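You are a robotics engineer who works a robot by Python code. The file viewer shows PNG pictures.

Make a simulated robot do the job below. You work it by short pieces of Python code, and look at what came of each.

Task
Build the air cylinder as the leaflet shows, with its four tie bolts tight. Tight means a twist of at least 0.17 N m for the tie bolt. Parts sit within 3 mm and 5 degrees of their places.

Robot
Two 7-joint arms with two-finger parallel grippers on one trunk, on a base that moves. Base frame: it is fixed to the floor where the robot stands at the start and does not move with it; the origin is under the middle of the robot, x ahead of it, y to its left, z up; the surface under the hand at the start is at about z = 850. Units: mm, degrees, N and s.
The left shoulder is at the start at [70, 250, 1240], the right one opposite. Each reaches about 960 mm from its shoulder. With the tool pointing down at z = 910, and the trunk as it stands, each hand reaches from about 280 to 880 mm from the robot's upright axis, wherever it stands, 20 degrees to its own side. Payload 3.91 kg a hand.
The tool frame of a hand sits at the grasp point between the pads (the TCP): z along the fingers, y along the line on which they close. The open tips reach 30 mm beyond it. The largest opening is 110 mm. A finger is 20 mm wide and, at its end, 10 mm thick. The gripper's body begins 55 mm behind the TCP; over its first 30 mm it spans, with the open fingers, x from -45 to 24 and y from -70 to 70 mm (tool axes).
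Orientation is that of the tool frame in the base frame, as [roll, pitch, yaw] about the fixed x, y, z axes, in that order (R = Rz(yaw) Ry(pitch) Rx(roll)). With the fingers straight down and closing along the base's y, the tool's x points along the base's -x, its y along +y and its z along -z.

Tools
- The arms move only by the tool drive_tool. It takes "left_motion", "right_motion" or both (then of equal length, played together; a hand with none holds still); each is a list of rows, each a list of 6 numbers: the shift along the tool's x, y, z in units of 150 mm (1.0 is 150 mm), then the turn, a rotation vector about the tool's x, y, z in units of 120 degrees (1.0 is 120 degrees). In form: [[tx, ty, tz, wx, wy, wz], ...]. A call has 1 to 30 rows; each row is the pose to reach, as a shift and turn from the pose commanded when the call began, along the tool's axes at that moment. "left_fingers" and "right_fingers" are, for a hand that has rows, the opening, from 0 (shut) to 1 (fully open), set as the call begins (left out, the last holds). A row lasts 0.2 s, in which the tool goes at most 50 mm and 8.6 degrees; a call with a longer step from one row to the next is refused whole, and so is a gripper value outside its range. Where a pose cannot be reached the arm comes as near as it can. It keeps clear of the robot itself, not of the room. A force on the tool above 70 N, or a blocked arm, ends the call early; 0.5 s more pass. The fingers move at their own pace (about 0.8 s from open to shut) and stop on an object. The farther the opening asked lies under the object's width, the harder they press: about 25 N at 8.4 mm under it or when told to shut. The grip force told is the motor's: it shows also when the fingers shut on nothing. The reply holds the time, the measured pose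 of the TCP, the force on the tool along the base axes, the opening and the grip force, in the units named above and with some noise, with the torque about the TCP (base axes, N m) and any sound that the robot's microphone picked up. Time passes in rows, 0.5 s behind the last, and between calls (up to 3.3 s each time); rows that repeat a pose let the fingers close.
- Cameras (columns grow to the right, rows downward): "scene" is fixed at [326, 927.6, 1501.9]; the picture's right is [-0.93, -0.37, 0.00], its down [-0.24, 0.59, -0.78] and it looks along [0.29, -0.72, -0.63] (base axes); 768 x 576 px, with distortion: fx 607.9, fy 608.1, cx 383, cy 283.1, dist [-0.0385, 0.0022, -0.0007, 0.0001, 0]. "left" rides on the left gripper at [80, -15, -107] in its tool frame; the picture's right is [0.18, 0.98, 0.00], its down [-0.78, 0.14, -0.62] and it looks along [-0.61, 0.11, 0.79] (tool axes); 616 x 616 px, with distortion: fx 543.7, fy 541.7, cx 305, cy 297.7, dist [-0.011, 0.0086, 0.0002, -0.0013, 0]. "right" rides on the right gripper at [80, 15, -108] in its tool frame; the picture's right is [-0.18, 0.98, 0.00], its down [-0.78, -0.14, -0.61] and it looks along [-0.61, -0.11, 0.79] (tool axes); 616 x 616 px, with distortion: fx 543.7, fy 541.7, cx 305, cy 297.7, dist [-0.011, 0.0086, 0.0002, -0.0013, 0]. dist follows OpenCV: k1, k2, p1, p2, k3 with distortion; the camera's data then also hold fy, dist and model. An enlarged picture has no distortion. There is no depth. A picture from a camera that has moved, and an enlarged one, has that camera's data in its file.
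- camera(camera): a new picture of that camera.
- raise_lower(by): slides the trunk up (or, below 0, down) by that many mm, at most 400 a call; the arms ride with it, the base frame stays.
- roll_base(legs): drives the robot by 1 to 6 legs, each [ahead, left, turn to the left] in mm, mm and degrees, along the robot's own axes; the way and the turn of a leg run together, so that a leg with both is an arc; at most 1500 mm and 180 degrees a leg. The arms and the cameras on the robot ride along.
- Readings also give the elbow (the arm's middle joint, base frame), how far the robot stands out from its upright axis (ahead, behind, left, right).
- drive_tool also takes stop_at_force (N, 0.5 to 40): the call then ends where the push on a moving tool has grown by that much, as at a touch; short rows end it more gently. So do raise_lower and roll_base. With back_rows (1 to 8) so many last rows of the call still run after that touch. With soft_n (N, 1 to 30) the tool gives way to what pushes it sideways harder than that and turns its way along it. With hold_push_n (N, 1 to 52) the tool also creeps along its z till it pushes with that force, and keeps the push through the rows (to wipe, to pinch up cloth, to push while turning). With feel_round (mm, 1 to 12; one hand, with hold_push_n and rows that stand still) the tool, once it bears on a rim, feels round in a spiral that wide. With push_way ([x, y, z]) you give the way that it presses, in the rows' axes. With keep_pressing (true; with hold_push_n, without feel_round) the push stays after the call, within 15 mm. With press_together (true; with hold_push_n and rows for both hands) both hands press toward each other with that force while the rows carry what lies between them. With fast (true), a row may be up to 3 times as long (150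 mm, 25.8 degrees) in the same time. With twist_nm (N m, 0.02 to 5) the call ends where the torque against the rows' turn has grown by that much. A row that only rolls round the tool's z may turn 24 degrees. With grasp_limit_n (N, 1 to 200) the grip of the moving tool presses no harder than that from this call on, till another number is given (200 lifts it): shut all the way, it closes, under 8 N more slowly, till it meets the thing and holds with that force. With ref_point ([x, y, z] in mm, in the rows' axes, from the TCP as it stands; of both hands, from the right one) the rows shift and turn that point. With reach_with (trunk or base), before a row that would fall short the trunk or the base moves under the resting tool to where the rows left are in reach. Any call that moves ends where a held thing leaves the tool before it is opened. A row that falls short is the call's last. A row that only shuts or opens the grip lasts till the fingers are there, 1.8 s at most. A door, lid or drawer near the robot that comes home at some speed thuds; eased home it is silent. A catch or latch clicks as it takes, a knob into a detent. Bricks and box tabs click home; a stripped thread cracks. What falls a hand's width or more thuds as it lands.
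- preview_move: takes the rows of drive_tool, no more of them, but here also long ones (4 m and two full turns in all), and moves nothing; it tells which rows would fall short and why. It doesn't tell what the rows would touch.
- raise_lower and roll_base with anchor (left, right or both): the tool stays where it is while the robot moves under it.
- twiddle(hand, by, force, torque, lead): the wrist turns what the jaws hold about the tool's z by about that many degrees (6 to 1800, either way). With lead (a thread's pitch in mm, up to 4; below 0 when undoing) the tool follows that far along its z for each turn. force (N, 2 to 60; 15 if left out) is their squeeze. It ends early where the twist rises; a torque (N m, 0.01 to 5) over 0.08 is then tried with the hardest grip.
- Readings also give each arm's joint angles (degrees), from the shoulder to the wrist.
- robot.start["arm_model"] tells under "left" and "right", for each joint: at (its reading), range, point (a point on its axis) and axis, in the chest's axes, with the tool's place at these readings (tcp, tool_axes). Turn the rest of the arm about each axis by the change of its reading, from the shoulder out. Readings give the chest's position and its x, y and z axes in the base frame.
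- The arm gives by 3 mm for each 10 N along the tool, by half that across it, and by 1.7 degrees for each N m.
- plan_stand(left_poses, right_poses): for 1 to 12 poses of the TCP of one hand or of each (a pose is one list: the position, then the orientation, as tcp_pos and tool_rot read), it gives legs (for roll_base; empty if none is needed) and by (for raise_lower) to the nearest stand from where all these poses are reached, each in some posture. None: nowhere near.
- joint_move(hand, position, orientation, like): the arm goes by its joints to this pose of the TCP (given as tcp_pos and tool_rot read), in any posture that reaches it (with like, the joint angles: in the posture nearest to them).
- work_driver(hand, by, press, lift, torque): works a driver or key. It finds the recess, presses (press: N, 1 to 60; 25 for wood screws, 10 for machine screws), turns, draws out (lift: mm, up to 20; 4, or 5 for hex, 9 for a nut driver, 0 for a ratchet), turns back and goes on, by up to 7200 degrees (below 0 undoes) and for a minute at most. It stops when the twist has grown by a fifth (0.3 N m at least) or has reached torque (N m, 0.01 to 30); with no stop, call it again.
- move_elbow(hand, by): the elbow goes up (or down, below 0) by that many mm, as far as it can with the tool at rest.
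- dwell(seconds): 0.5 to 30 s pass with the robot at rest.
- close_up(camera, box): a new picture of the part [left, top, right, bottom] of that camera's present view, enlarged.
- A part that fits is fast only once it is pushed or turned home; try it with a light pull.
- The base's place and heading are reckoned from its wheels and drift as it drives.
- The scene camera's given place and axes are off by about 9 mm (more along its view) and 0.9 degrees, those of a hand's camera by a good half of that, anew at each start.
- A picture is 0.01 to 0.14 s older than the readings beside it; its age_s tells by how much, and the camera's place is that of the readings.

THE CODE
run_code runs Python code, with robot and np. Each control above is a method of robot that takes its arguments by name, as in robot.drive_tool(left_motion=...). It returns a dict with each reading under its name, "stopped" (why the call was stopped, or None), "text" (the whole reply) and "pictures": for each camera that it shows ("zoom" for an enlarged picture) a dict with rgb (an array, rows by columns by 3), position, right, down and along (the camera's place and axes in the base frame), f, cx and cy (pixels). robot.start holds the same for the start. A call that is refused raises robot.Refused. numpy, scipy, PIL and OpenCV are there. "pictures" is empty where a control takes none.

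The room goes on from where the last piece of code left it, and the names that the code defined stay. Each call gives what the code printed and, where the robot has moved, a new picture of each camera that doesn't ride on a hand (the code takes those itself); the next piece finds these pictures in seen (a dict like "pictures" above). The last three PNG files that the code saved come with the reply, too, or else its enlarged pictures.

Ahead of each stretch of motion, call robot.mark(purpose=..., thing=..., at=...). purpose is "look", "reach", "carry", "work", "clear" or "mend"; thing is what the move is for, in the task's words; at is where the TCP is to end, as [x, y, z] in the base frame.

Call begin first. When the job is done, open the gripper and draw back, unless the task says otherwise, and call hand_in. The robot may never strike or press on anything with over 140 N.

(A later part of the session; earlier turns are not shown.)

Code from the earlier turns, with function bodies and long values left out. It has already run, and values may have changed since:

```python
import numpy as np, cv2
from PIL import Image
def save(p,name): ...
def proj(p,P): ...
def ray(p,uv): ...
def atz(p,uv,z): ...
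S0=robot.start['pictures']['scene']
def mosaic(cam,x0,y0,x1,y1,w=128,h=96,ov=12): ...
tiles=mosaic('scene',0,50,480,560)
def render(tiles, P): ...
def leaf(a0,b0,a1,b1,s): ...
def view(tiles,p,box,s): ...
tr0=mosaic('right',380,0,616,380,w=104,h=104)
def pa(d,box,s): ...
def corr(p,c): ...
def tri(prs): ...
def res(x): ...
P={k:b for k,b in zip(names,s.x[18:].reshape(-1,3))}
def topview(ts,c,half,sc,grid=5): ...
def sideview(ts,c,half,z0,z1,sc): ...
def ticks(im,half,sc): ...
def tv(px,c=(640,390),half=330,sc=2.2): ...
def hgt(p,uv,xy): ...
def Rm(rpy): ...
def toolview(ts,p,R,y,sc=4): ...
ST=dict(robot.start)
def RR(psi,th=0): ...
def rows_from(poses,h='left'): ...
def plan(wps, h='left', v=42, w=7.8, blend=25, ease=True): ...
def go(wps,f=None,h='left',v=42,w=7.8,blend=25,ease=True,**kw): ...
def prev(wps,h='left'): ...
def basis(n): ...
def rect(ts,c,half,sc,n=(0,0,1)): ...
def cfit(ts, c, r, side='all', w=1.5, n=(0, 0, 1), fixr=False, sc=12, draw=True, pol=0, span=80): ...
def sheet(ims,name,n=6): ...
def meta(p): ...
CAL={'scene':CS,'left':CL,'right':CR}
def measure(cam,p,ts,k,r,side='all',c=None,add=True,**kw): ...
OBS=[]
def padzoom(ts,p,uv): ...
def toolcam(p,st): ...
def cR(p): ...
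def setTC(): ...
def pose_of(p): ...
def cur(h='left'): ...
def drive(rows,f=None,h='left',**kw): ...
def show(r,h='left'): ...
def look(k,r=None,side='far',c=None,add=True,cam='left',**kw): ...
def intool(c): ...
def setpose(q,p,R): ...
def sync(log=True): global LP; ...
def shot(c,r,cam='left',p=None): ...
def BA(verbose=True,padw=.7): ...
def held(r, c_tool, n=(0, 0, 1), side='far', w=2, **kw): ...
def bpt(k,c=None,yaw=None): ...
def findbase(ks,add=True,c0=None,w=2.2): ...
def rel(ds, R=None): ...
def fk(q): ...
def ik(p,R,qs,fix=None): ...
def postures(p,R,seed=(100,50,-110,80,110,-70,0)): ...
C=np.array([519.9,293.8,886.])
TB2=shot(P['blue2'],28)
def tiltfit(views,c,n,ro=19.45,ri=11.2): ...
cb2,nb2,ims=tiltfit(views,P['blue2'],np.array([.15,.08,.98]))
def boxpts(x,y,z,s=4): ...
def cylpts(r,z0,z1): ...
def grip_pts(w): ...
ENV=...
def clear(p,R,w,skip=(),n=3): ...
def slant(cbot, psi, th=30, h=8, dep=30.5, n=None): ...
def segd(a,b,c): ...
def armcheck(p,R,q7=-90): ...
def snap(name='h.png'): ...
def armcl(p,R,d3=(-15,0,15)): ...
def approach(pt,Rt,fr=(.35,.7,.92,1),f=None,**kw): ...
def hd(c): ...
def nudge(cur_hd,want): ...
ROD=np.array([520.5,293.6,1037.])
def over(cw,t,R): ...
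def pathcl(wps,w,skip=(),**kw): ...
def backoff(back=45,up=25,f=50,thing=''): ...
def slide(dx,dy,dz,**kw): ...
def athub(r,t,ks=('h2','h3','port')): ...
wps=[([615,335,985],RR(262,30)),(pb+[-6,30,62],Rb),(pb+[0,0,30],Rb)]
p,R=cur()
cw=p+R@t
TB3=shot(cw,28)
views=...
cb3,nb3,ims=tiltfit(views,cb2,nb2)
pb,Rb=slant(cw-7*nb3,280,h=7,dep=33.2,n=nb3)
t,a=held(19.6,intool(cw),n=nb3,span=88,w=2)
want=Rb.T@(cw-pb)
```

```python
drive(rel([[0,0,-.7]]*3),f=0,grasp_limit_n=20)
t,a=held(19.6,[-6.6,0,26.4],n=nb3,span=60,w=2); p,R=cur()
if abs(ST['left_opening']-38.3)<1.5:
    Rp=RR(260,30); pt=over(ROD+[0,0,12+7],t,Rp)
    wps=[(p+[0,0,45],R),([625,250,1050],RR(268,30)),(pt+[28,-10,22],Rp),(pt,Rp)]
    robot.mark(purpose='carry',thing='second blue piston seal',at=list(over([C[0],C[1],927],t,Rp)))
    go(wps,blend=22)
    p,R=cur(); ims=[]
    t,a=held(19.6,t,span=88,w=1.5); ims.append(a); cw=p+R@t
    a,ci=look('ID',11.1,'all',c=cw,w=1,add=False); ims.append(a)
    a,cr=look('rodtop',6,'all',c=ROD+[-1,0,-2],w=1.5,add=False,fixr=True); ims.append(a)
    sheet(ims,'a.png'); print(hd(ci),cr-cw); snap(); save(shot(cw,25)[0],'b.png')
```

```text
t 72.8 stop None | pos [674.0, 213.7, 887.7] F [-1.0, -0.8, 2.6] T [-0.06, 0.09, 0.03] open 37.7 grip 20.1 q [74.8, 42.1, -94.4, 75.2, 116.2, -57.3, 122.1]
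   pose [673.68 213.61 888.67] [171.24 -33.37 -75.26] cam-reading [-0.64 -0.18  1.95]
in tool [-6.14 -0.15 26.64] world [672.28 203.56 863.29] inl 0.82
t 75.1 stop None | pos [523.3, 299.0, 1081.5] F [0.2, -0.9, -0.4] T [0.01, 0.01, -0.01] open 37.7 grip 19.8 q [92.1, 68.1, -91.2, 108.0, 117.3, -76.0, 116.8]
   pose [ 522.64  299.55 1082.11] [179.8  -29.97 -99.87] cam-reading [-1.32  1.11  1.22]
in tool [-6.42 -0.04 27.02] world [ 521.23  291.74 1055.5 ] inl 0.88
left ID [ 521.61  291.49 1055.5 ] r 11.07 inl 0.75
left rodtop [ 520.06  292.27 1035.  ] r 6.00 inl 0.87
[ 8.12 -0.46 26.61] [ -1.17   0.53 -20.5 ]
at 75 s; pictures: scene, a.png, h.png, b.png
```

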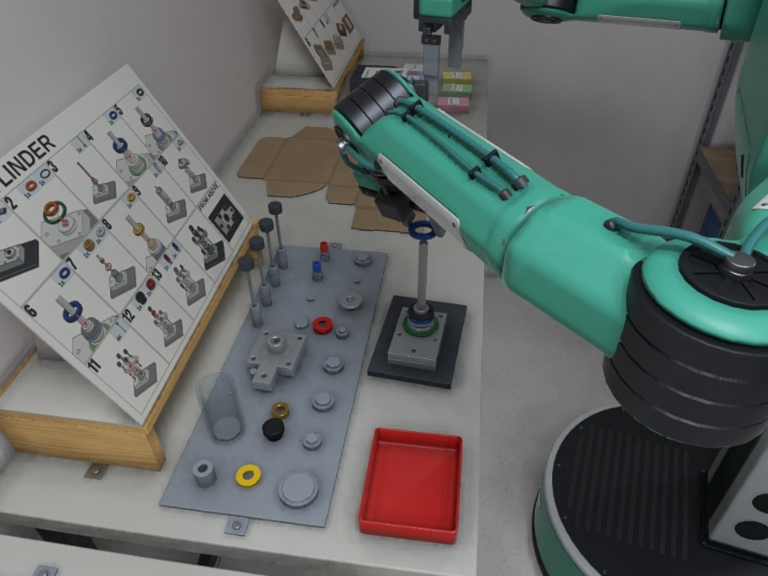

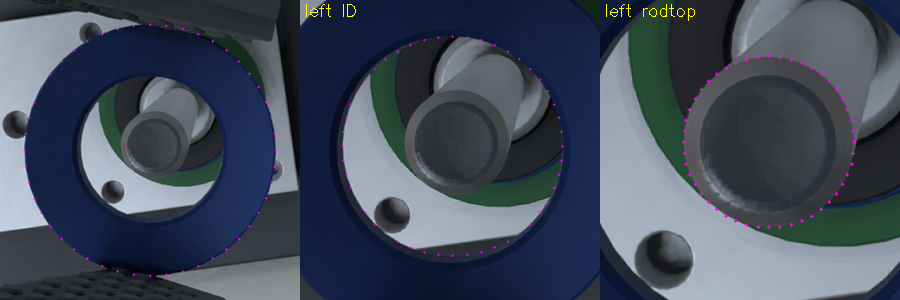

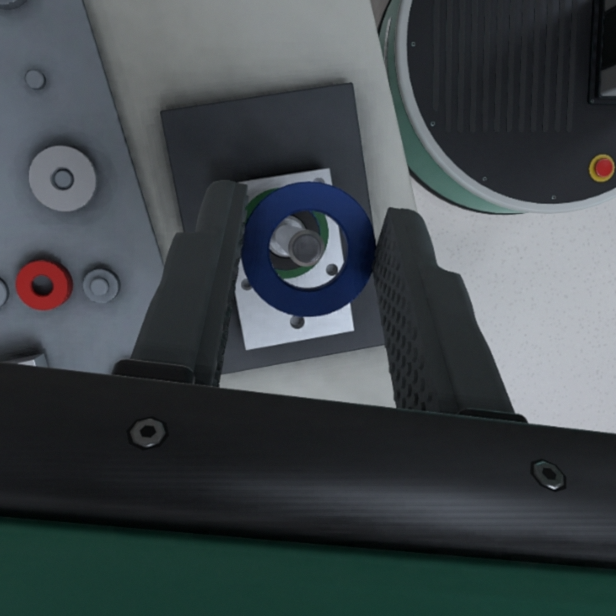

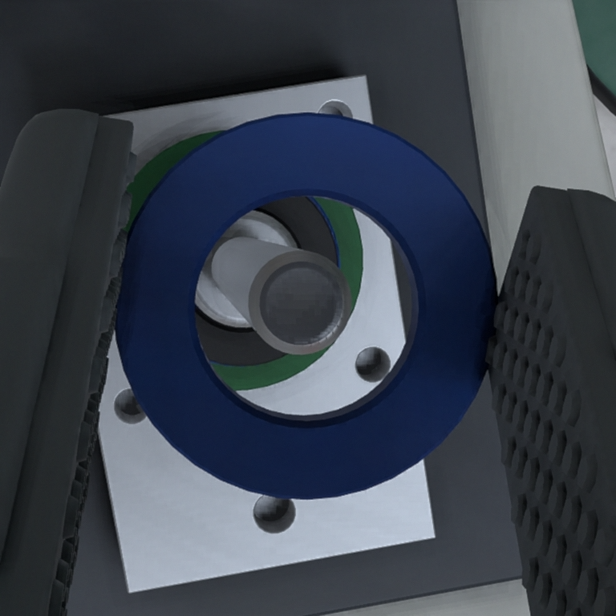

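```python
slide(-1.1,.5,112)
cb,cw,t,ims=athub(19.6,t); sheet(ims,'a.png'); print(cb-cw); snap()
```

```text
t 76.6 stop None | pos [520.8, 301.5, 969.1] F [-1.0, -0.3, -0.2] T [-0.03, 0.0, -0.02] open 37.7 grip 20.1 q [81.1, 66.8, -95.1, 105.8, 111.2, -65.1, 110.9]
   pose [520.51 301.52 969.09] [179.83 -30.02 -99.77] cam-reading [-0.57  0.04 -0.03]
left h2 [497.82 263.77 886.  ] r 3.78 inl 0.97
left h3 [541.86 322.2  886.  ] r 3.47 inl 0.70
left port [512.32 346.28 886.  ] r 4.59 inl 0.92
base seen at [519.77 293.04 885.09   8.02] res [ 0.03 -0.05  0.01  0.12 -0.04 -0.07 -0.14 -0.05]
in tool [-6.45 -0.05 27.07] world [519.13 293.68 942.42] inl 0.68
[  0.64  -0.65 -57.32]
at 77 s; pictures: scene, a.png, h.png
```

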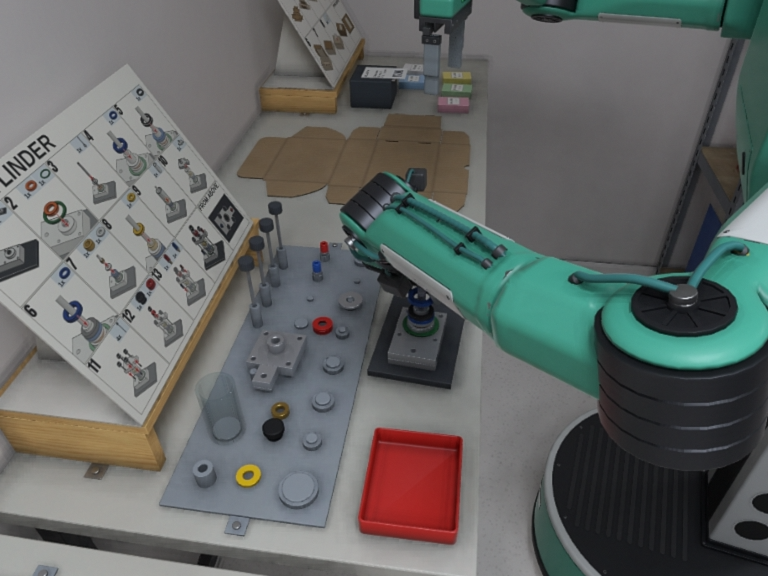

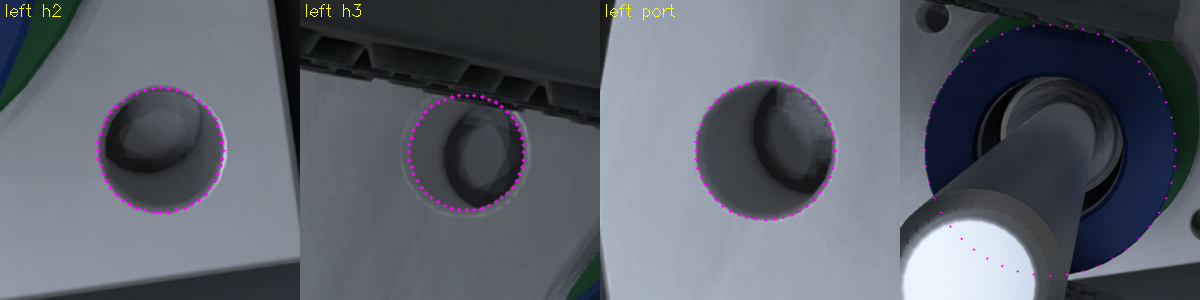

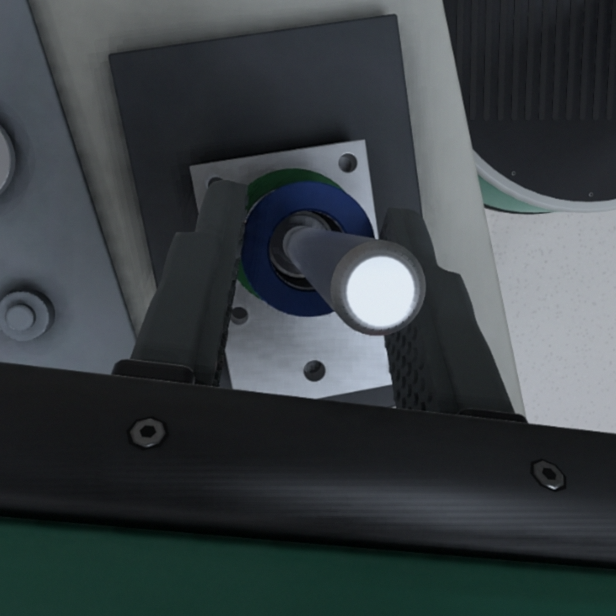

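```python
dx,dy=.6,-.6
drive(rel([[dx,dy,-z] for z in (3,7,11,14,16,17.5)]),stop_at_force=4)
cb,cw,t,ims=athub(19.6,t); print(cw-cb); snap()
```

```text
t 78.0 stop None | pos [522.5, 300.7, 953.0] F [0.8, 0.1, 0.0] T [-0.02, -0.01, 0.03] open 37.7 grip 19.4 q [79.4, 66.1, -95.5, 104.9, 110.5, -63.6, 110.1]
   pose [522.39 300.43 953.1 ] [179.81 -29.97 -99.81] cam-reading [-0.22 -0.54  0.21]
left h2 [498.34 264.21 886.  ] r 3.78 inl 0.97
left h3 [542.53 322.77 886.  ] r 3.48 inl 0.78
left port [512.87 346.98 886.  ] r 4.61 inl 0.81
base seen at [520.4  293.53 885.76   8.  ] res [ 0.05 -0.06  0.05  0.21 -0.1  -0.14 -0.04 -0.07]
in tool [-6.23 -0.12 26.7 ] world [521.07 292.6  926.86] inl 0.53
[ 0.67 -0.93 41.1 ]
at 78 s; pictures: scene, h.png
```

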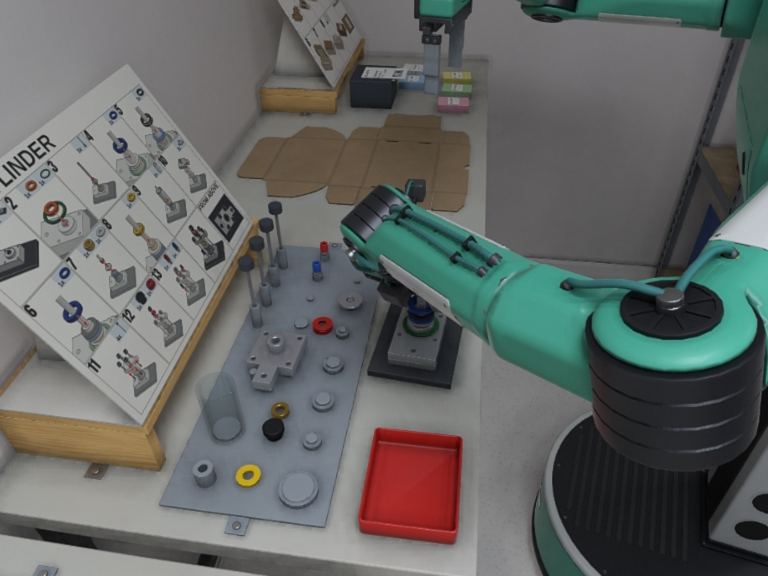

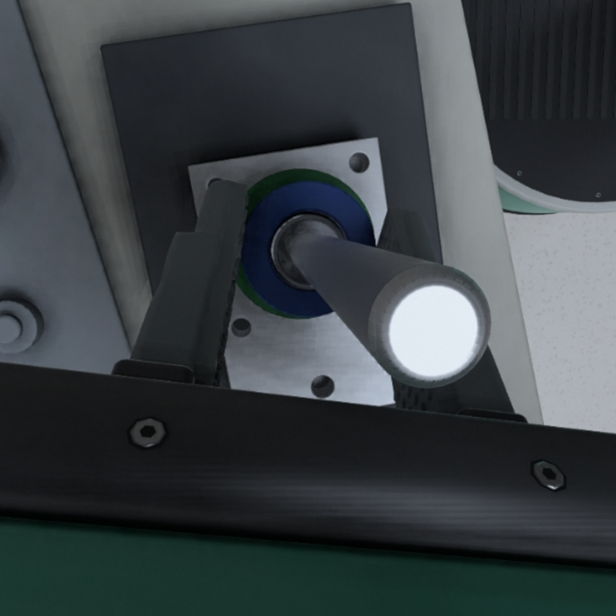

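```python
ENV['blue2']=(np.array([665,198]),6,858)
backoff(f=49,thing='second blue piston seal'); snap('a.png')
pb,Rb=slant(P['washer']-[0,0,6],268,h=8,dep=30.5)
wps=[([605,330,965],RR(264,30)),(pb+[-3,12,48],Rb),(pb+[0,0,28],Rb)]
print(armcl(pb,Rb,(0,)),clear(pb,Rb,48,skip=('washer',)))
if pathcl(wps,49)>5:
    robot.mark(purpose='reach',thing='steel washer',at=list(pb))
    go(wps,f=48); t,a=held(19.35,intool(P['washer']),span=88,w=2.5); snap(); sheet([a],'b.png')
```

```text
t 79.7 stop None | pos [530.9, 344.9, 978.3] F [0.4, 0.2, -0.1] T [-0.02, 0.01, 0.02] open 48.9 grip 0.0 q [80.6, 69.3, -93.0, 101.7, 113.7, -69.2, 104.9]
   pose [530.26 344.84 978.27] [179.72 -30.01 -99.75] cam-reading [-1.27 -0.12 -0.07]
[([74, 48, -93, 79, 112, -60, 109], 75)] [(28.8, 'speg'), (34.8, 'b4'), (37.2, 'base')]
room [(20.9, 'rod', 2), (21.4, 'rod', 3)] of 16
t 81.4 stop None | pos [650.5, 267.0, 918.4] F [0.1, -0.5, -0.3] T [-0.02, -0.02, 0.03] open 48.9 grip 0.0 q [78.2, 49.2, -94.9, 81.4, 113.2, -61.8, 110.2]
   pose [650.41 266.69 918.53] [179.82 -30.11 -92.1 ] cam-reading [-0.19 -0.63  0.25]
in tool [-17.3  -0.2  48.7] world [650.11 257.22 867.72] inl 0.95
at 81 s; pictures: scene, a.png, h.png, b.png
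```

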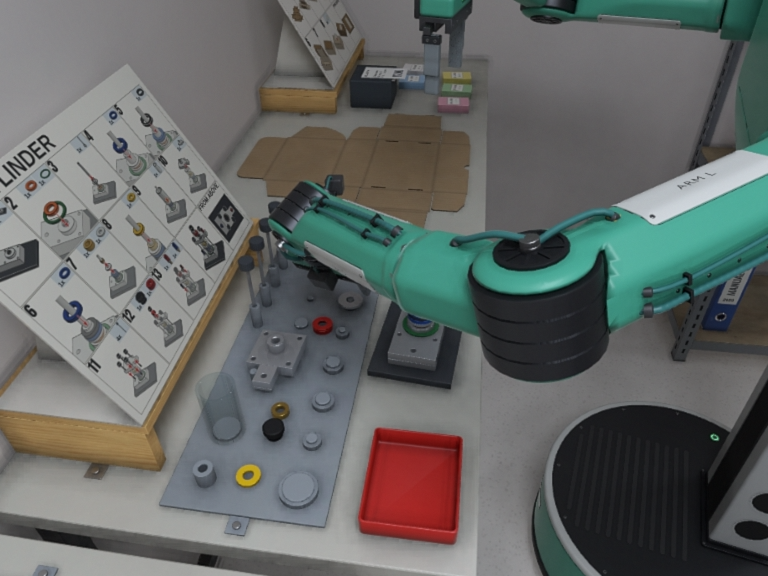

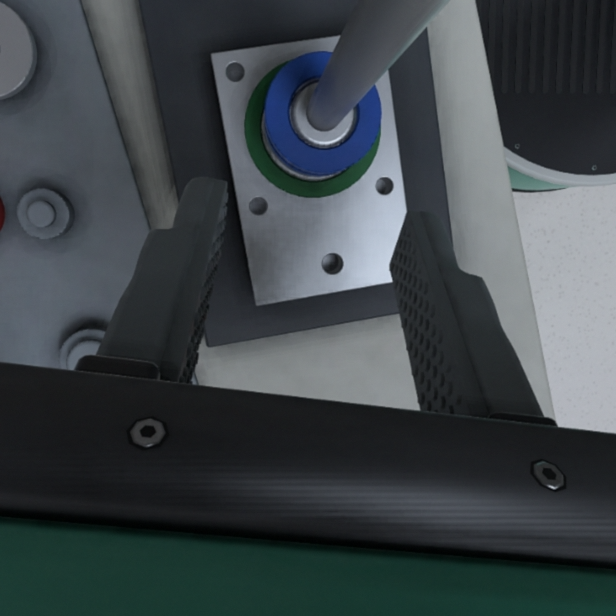

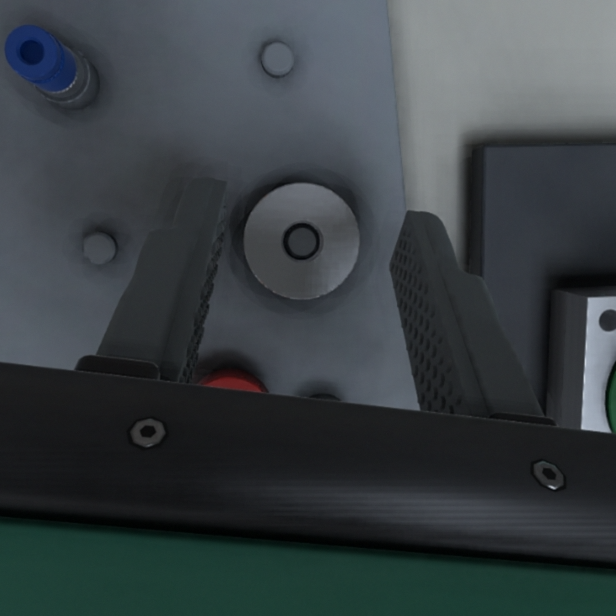

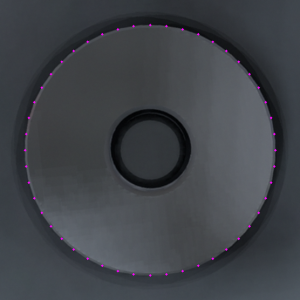

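```python
def atrod(r,t,ri=6.3):
    p,R=cur(); ims=[]
    t,a=held(r,t,span=88,w=1.5); ims.append(a); cw=p+R@t
    a,ci=look('ID',ri,'all',c=cw,w=.8,add=False); ims.append(a)
    a,cr=look('rodtop',4,'all',c=np.r_[cw[:2],ROD[2]],w=1.5,add=False); ims.append(a)
    sheet(ims,'a.png'); save(shot(cw,16)[0],'b.png'); print('hd',hd(cw),'rod-ring',cr-cw,cr-ci); return t,cw,ci,cr
p,R=cur(); cw=p+R@t
pb,Rb=slant(cw-[0,0,6],268,h=8,dep=30.3)
approach(pb,Rb)
t,a=held(19.35,intool(cw),span=88,w=2); p,R=cur(); e=hd(p+R@t); print(e)
if np.abs(e-[8,0,24.3]).max()<3:
    drive(rel([nudge(e,[8,0,24.3])]*3),f=0,grasp_limit_n=22)
    t,a=held(19.35,[-5,0,25],span=60,w=2); p,R=cur(); print(hd(p+R@t))
    ROD=np.array([519.8,293.3,1037.])
    Rp=RR(255,30); pt=over(ROD+[0,0,9+6],t,Rp)
    robot.mark(purpose='carry',thing='steel washer',at=list(over([C[0],C[1],932],t,Rp)))
    go([(p+[0,0,45],R),([615,275,1050],RR(260,30)),(pt+[28,-4,22],Rp),(pt,Rp)],blend=22)
    t,cw,ci,cr=atrod(19.35,t)
```

```text
t 82.4 stop None | pos [649.5, 264.4, 891.2] F [0.7, 0.7, -0.5] T [0.0, -0.02, -0.01] open 48.9 grip 0.0 q [75.9, 48.1, -95.2, 80.3, 111.7, -59.6, 110.0]
   pose [648.85 263.39 891.73] [-179.76  -29.44  -91.82] cam-reading [-1.31 -2.03  1.07]
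in tool [-6.03 -0.39 23.83] world [649.13 256.92 868.02] inl 1.00
[ 6.45 -0.39 23.71]
t 83.5 stop None | pos [650.9, 265.1, 891.9] F [-0.7, -0.6, 1.7] T [-0.02, 0.02, -0.02] open 37.0 grip 22.1 q [76.5, 48.1, -96.2, 79.9, 112.9, -59.3, 109.2]
   pose [650.76 265.88 891.81] [-179.98  -29.75  -91.8 ] cam-reading [-0.28  1.56 -0.17]
in tool [-4.85 -0.21 25.1 ] world [650.72 257.64 867.62] inl 0.84
[ 8.24 -0.21 24.2 ]
t 85.5 stop None | pos [521.5, 301.1, 1078.0] F [0.3, 0.2, 0.9] T [0.02, -0.01, 0.02] open 36.9 grip 22.4 q [90.3, 67.5, -89.9, 107.2, 117.4, -77.9, 111.8]
   pose [ 520.78  301.33 1078.26] [-179.57  -29.89 -105.18] cam-reading [-1.44  0.45  0.51]
in tool [-6.03  0.04 26.57] world [ 518.84  293.55 1052.21] inl 0.70
left ID [ 519.03  293.13 1052.21] r 6.20 inl 0.88
left rodtop [ 519.88  293.92 1037.  ] r 4.85 inl 0.43
hd [ 8.01  0.04 26.05] rod-ring [  1.04   0.37 -15.21] [  0.85   0.79 -15.21]
at 85 s; pictures: scene, a.png, b.png
```

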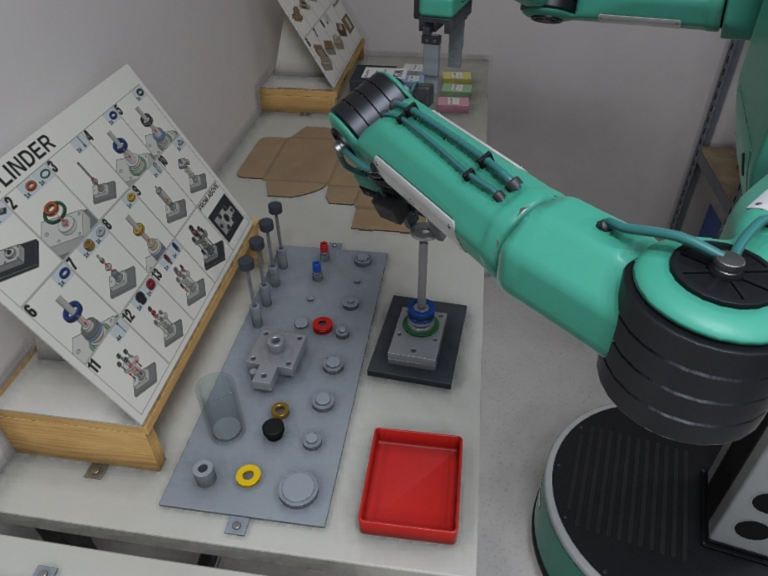

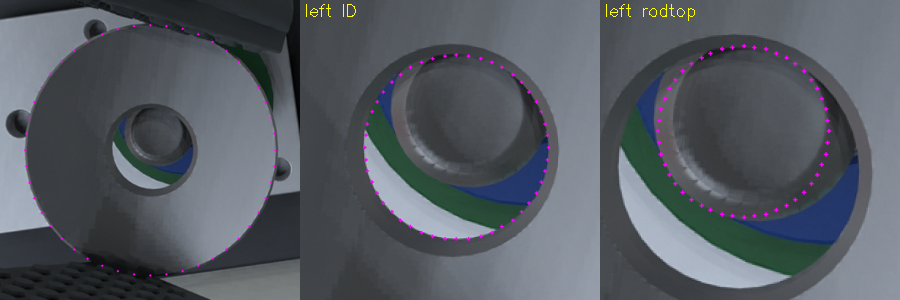

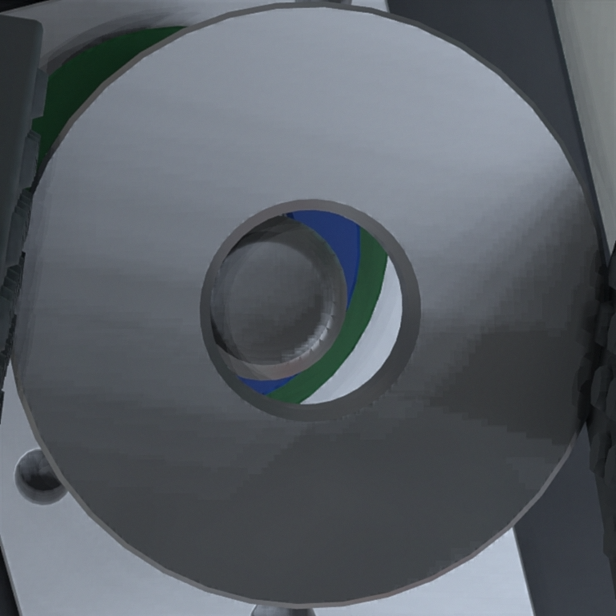

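```python
dx,dy=1.7,0
drive(rel([[dx,dy,-z] for z in (2,5,9,14,20,45,75,100,112,118,121)]),stop_at_force=6)
p,R=cur(); snap(); cb,cw,t,ims=athub(19.35,t); print(cw-cb); save(shot(cw,26)[0],'b.png')
```

```text
t 91.0 stop None | pos [521.0, 300.9, 955.7] F [-0.2, 0.1, 0.1] T [0.0, -0.02, -0.03] open 36.9 grip 22.4 q [79.1, 65.4, -94.5, 104.0, 111.2, -66.3, 105.3]
   pose [521.22 301.15 955.82] [-179.62  -29.86 -105.11] cam-reading [0.43 0.51 0.24]
left h2 [497.97 264.21 886.  ] r 3.78 inl 0.99
left h3 [542.15 322.71 886.  ] r 3.49 inl 0.81
left port [512.51 346.86 886.  ] r 4.60 inl 0.91
base seen at [520.01 293.5  885.52   7.99] res [ 0.02 -0.08  0.1   0.15 -0.12 -0.07 -0.07 -0.08]
in tool [-3.78 -0.84 24.1 ] world [519.91 292.48 933.04] inl 0.44
[-0.1  -1.03 47.52]
at 91 s; pictures: scene, h.png, b.png
```

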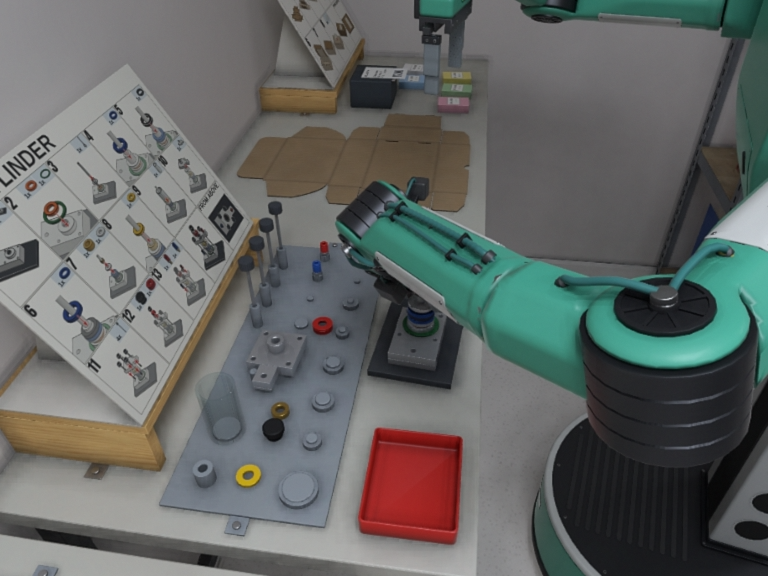

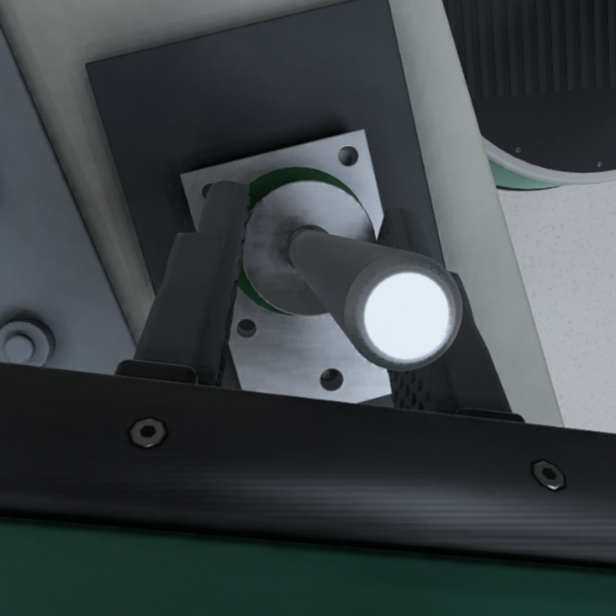

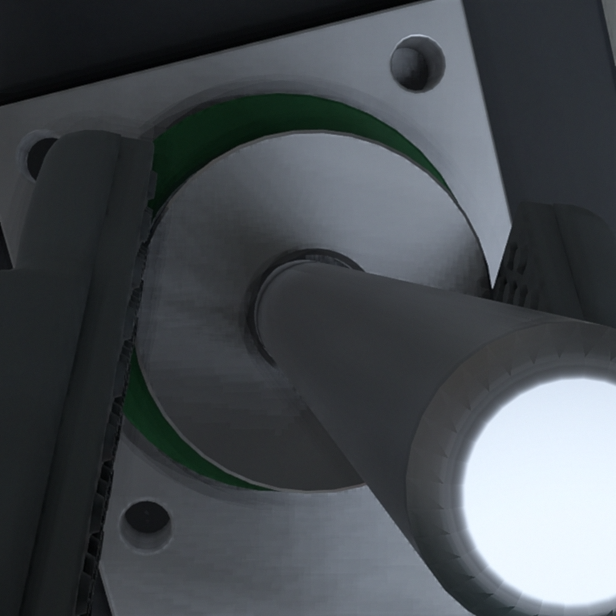

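```python
ENV['washer']=(P['washer'][:2],14,866); ENV['stack']=(C[:2],20,933)
backoff(f=48,thing='steel washer'); snap('a.png')
Sc=corr(S0,CAL['scene']); print(P['cap'],P['brass'],P['tubeb'])
ENV['tab']=(P['tport'][:2],15,878); ENV['tube']=(P['tubeb'][:2],24.5,940); ENV['cap']=(P['cap'][:2],14,874)
for th in (30,26):
  for psi in(100,110,120,295,305,315,325):
    pb,Rb=slant(P['brass']-[0,0,10],psi,th=th,h=8,dep=32.5); print(th,psi,clear(pb,Rb,31,skip=('brass',)))
```

```text
t 92.7 stop None | pos [534.4, 341.9, 982.7] F [0.0, 0.4, 0.3] T [-0.01, 0.01, 0.01] open 47.7 grip 0.1 q [85.8, 68.1, -97.3, 100.6, 116.1, -71.4, 100.2]
   pose [533.58 342.26 982.35] [-179.61  -29.99 -105.21] cam-reading [-1.64  0.73 -0.71]
[637.81 525.57 873.31] [648.79 490.99 863.28] [700.42 541.14 857.45]
30 100 [(8.9, 'cap'), (9.2, 'tab'), (16.2, 'epeg')]
30 110 [(10.9, 'cap'), (13.5, 'tab'), (15.9, 'epeg')]
30 120 [(7.2, 'cap'), (9.5, 'tube'), (16.7, 'epeg')]
30 295 [(-8.6, 'tube'), (10.4, 'cap'), (15.9, 'epeg')]
30 305 [(-3.9, 'tube'), (7.3, 'cap'), (17.2, 'epeg')]
30 315 [(1.4, 'tube'), (4.8, 'cap'), (16.7, 'epeg')]
30 325 [(2.0, 'cap'), (6.6, 'tube'), (15.9, 'epeg')]
26 100 [(9.4, 'tab'), (10.3, 'cap'), (15.7, 'epeg')]
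26 110 [(12.2, 'cap'), (13.7, 'tab'), (15.6, 'epeg')]
26 120 [(6.8, 'tube'), (8.7, 'cap'), (16.7, 'epeg')]
26 295 [(-8.3, 'tube'), (10.1, 'cap'), (15.9, 'epeg')]
26 305 [(-3.8, 'tube'), (7.1, 'cap'), (17.2, 'epeg')]
26 315 [(0.5, 'tube'), (4.4, 'cap'), (16.7, 'epeg')]
26 325 [(1.5, 'cap'), (5.1, 'tube'), (15.6, 'epeg')]
at 93 s; pictures: scene, a.png
```

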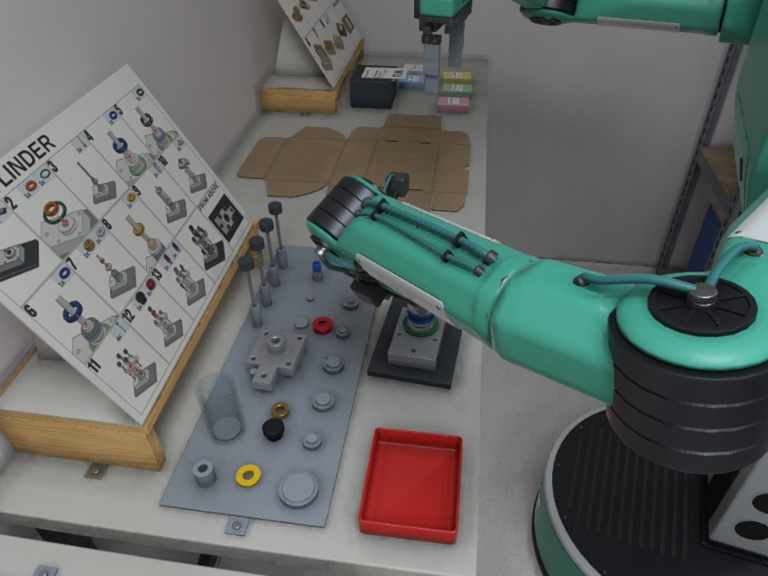

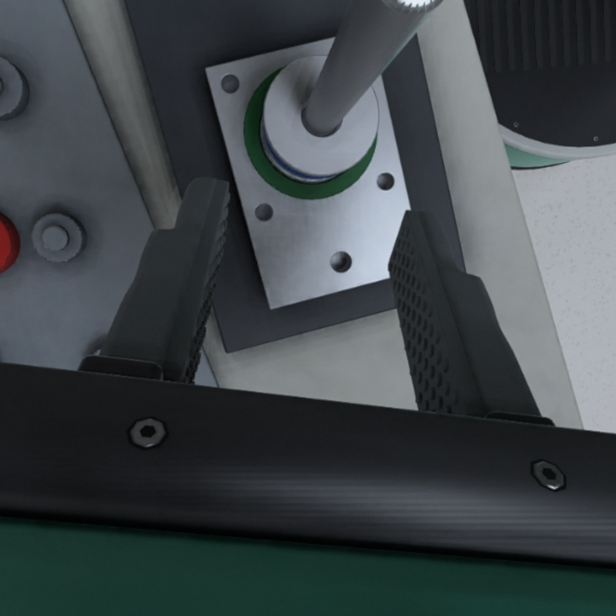

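```python
pb,Rb=slant(P['brass']-[0,0,10],108,h=8,dep=32.3)
wps=[([575,405,1005],RR(215,26)),([620,460,1000],RR(165,24)),(pb+[-4,-3,70],RR(122,28)),(pb+[0,0,30],Rb)]
print(armcl(pb,Rb,(0,-15,-30))); prev(wps+[(pb,Rb)])
pathcl(wps,34); print(len(plan(wps)))
```

```text
[([77, 46, -97, 70, 66, -93, -44], 104), ([85, 45, -112, 70, 74, -87, -41], 107), ([93, 41, -127, 70, 84, -80, -40], 109)]
every row is in reach
room [(15.9, 'tube', 37), (16.8, 'tube', 36)] of 38
20
at 93 s; pictures: scene
```

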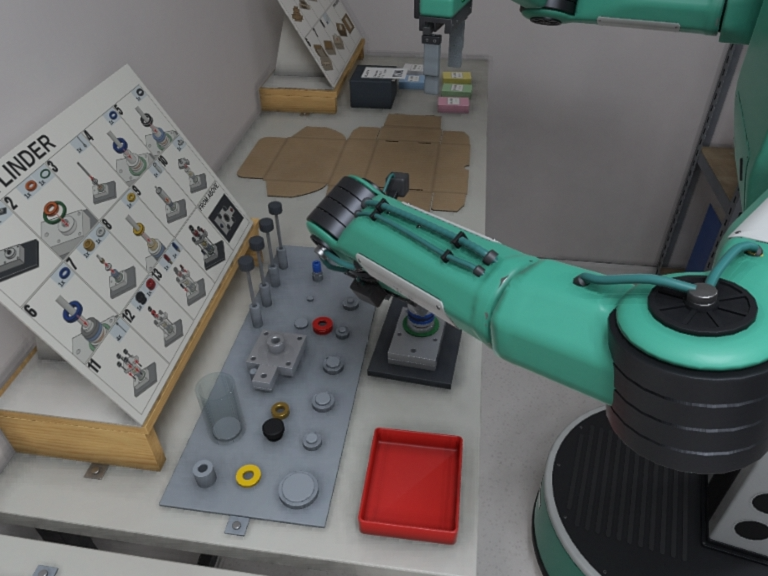

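```python
robot.mark(purpose='reach',thing='brass nut',at=list(pb))
go(wps,f=34); t,a=held(12,intool(P['brass']),span=88,w=2.5); snap(); ims=[a]
ims.append(look('tport',4.5,'all',w=2.5)[0]); ims.append(look('cap',13.6,'far',w=3,add=False,span=80)[0]); sheet(ims,'b.png')
```

```text
t 97.0 stop None | pos [650.7, 485.9, 914.0] F [0.8, -0.1, -0.9] T [0.0, -0.03, 0.02] open 34.7 grip 0.1 q [84.9, 46.5, -107.5, 72.6, 71.8, -90.5, -42.1]
   pose [651.07 485.95 914.2 ] [-179.75  -30.05  107.78] cam-reading [0.73 0.1  0.41]
in tool [-21.79  -0.81  49.06] world [648.34 491.06 860.83] inl 0.95
left tport [691.2  457.74 877.67] r 4.65 inl 0.47
left cap [637.94 525.56 873.31] r 13.84 inl 1.00
at 97 s; pictures: scene, h.png, b.png
```

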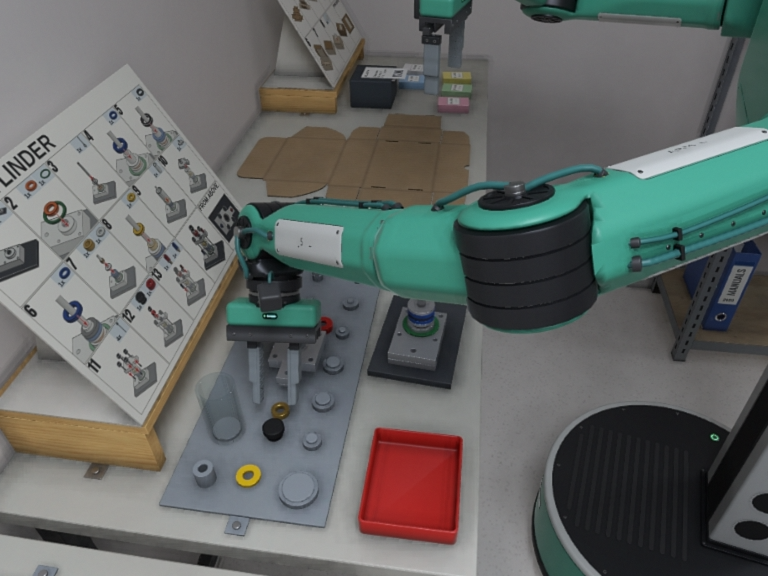

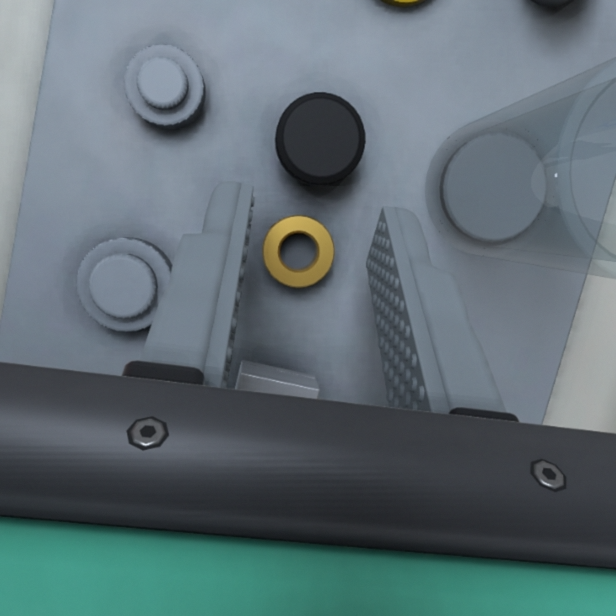

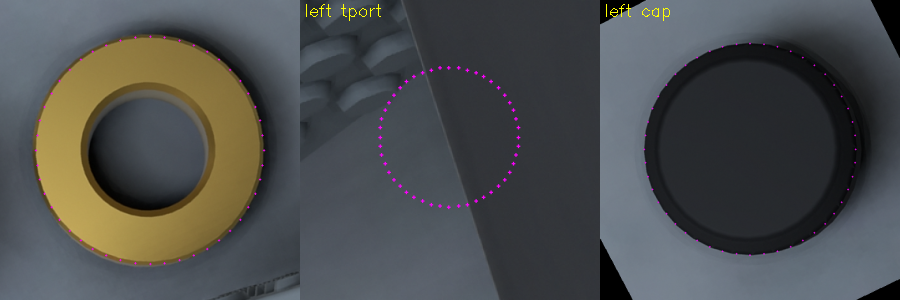

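```python
OBS.pop()
t,a=held(11.85,intool(P['brass']),span=88,w=1.5); p,R=cur(); cw=p+R@t
pb,Rb=slant(cw-[0,0,10],108,h=8,dep=32.5)
approach(pb,Rb)
t,a=held(11.85,intool(cw),span=88,w=2); p,R=cur(); e=hd(p+R@t); print(e)
if np.abs(e-[8,0,22.5]).max()<3:
    drive(rel([nudge(e,[8,0,22.5])]*3),f=0,grasp_limit_n=22)
    t,a=held(11.85,[-4.3,0,23.5],span=60,w=2); p,R=cur(); print(hd(p+R@t))
    ROD=np.array([520.3,293.3,1037.])
    Rp=RR(250,30); pt=over(ROD+[0,0,9+10],t,Rp)
    wps=[(p+[0,0,40],R),([625,455,1000],RR(150,26)),([575,390,1080],RR(205,26)),(pt+[14,30,20],RR(242,30)),(pt,Rp)]
    print(len(plan(wps)))
    if pathcl(wps,24,skip=('brass',))>3:
        robot.mark(purpose='carry',thing='brass nut',at=list(over([C[0],C[1],942],t,Rp)))
        go(wps,blend=22); t,cw,ci,cr=atrod(11.85,t)
```

```text
in tool [-20.56  -1.01  47.16] world [648.13 491.12 863.09] inl 0.90
t 98.3 stop None | pos [651.6, 483.1, 886.4] F [-0.2, -0.8, -0.7] T [0.01, 0.01, -0.01] open 34.7 grip 0.1 q [82.1, 45.3, -107.4, 70.5, 71.1, -88.3, -41.5]
   pose [651.57 483.36 885.91] [-179.76  -29.96  107.96] cam-reading [-0.07  0.51 -0.99]
in tool [-4.44 -0.44 23.76] world [648.58 490.82 863.1 ] inl 0.93
[ 8.02 -0.44 22.8 ]
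t 99.4 stop None | pos [650.1, 483.9, 886.2] F [-0.4, -1.2, 2.4] T [-0.01, 0.02, -0.01] open 22.8 grip 20.3 q [82.1, 45.5, -107.3, 71.0, 70.9, -88.2, -41.1]
   pose [649.58 483.8  886.72] [179.96 -30.09 108.05] cam-reading [-1.03 -0.19  1.05]
in tool [-5.49 -0.06 24.36] world [647.23 490.88 862.89] inl 0.93
[ 7.46 -0.06 23.83]
21
room [(8.2, 'cap', 0), (12.2, 'rod', 41)] of 42
t 104.1 stop None | pos [523.6, 299.0, 1079.1] F [-0.2, 0.1, -0.5] T [-0.01, -0.01, -0.04] open 22.8 grip 19.7 q [86.7, 65.7, -87.1, 105.2, 117.1, -80.7, 107.0]
   pose [ 523.75  299.48 1078.23] [ 179.96  -30.01 -110.21] cam-reading [ 0.29  0.97 -1.74]
in tool [-5.24 -0.04 23.91] world [ 521.21  292.51 1054.9 ] inl 0.76
left ID [ 521.48  292.02 1054.9 ] r 6.61 inl 0.63
left rodtop [ 521.64  292.04 1037.  ] r 5.31 inl 0.51
hd [ 7.42 -0.04 23.33] rod-ring [  0.43  -0.46 -17.9 ] [  0.16   0.03 -17.9 ]
at 104 s; pictures: scene, a.png, b.png
```

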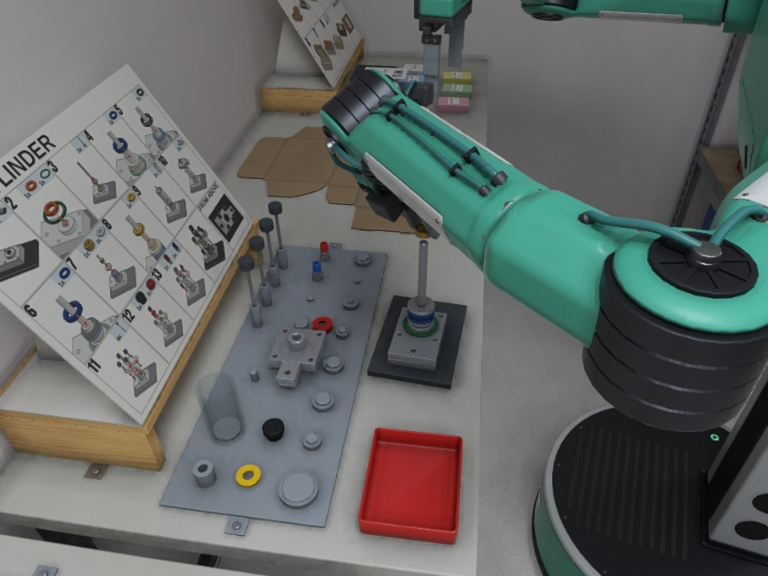

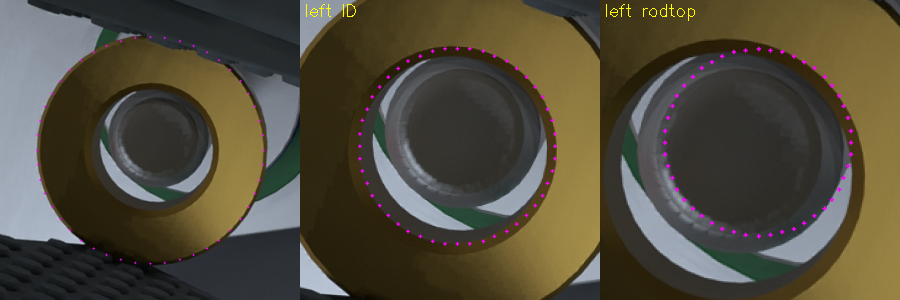

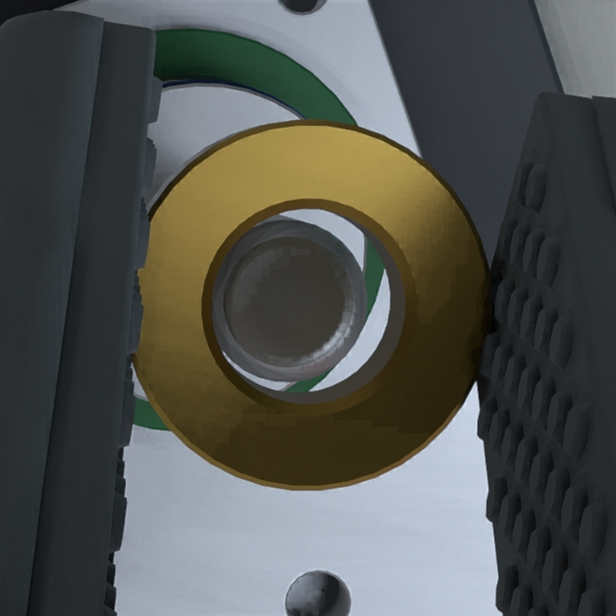

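```python
tiles2=mosaic('scene',215,285,365,420)
Image.fromarray(view(tiles2,S0,[215,285,365,420],7)).save('a.png')
print(ST['text'])
```

```text
time: 104.1
left_tcp_pos: [523.6, 299.0, 1079.1]
left_tool_rot: [179.9, -30.0, -110.2]
left_wrist_force: [-0.2, 0.1, -0.5]
left_torque: [-0.01, -0.01, -0.04]
left_opening: 22.8
left_grasp_force: 19.7
left_joint angles: [86.7, 65.7, -87.1, 105.2, 117.1, -80.7, 107.0]
left_elbow: [254.4, 605.2, 1244.2]
right_tcp_pos: [577.2, 38.3, 1186.8]
right_tool_rot: [-179.9, -0.1, 179.9]
right_wrist_force: [-0.1, -0.2, 0.3]
right_torque: [-0.01, 0.03, 0.01]
right_opening: 109.9
right_grasp_force: 0.0
right_joint angles: [85.0, 7.7, -64.3, 86.0, 82.5, -114.4, 75.5]
right_elbow: [466.4, -285.5, 1227.0]
left joints allow a turn about the tool's z of: [280.0, -70.0]
trunk travel left (down, up): [-683.0, 257.0]
robot x, y, heading: [0.1, 0.6, -0.0]
stands out: [625.0, 290.0, 682.0, 361.0]
chest position: [6.5, 1.9, 1255.0]
chest axes: [[1.0, 0.0, -0.0041], [0.0, 1.0, -0.0016], [0.0041, 0.0016, 1.0]]
at 104 s; pictures: a.png
```

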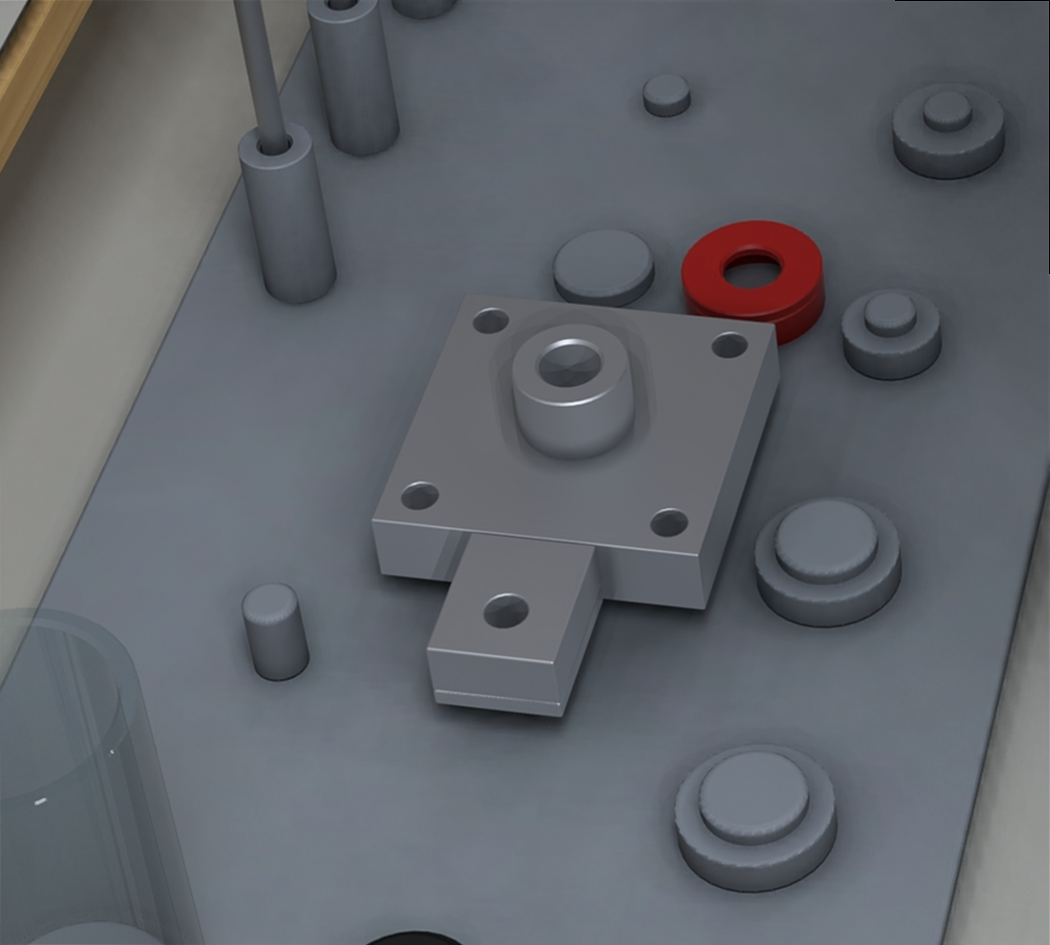

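```python
dx,dy=.3,.5
drive(rel([[dx,dy,-z] for z in (2,5,9,14,20,45,75,95,106,111,113.5)]),stop_at_force=6)
p,R=cur(); snap(); cb,cw,t,ims=athub(11.85,t); print(cw-cb,(p+R@t)[2]); save(shot(cw,26)[0],'b.png')
```

```text
t 109.3 stop None | pos [523.5, 298.3, 964.2] F [-0.9, 0.0, 0.2] T [0.02, 0.02, -0.02] open 22.8 grip 19.7 q [77.2, 63.7, -91.7, 102.0, 111.6, -70.6, 100.6]
   pose [523.48 299.56 964.29] [ 179.87  -30.02 -110.26] cam-reading [-0.04  2.52  0.18]
left h2 [497.81 263.67 886.  ] r 3.79 inl 1.00
left h3 [542.9  322.03 886.  ] r 3.57 inl 0.51
left port [512.36 346.4  886.  ] r 4.61 inl 0.92
base seen at [520.19 292.8  886.5    7.82] res [-0.27 -0.5   1.28  0.15 -1.02  0.38  0.08 -0.25]
in tool [-5.92  0.26 24.68] world [520.68 292.9  939.96] inl 0.56
[ 0.49  0.1  53.45] 939.9578102358248
at 109 s; pictures: scene, h.png, b.png
```

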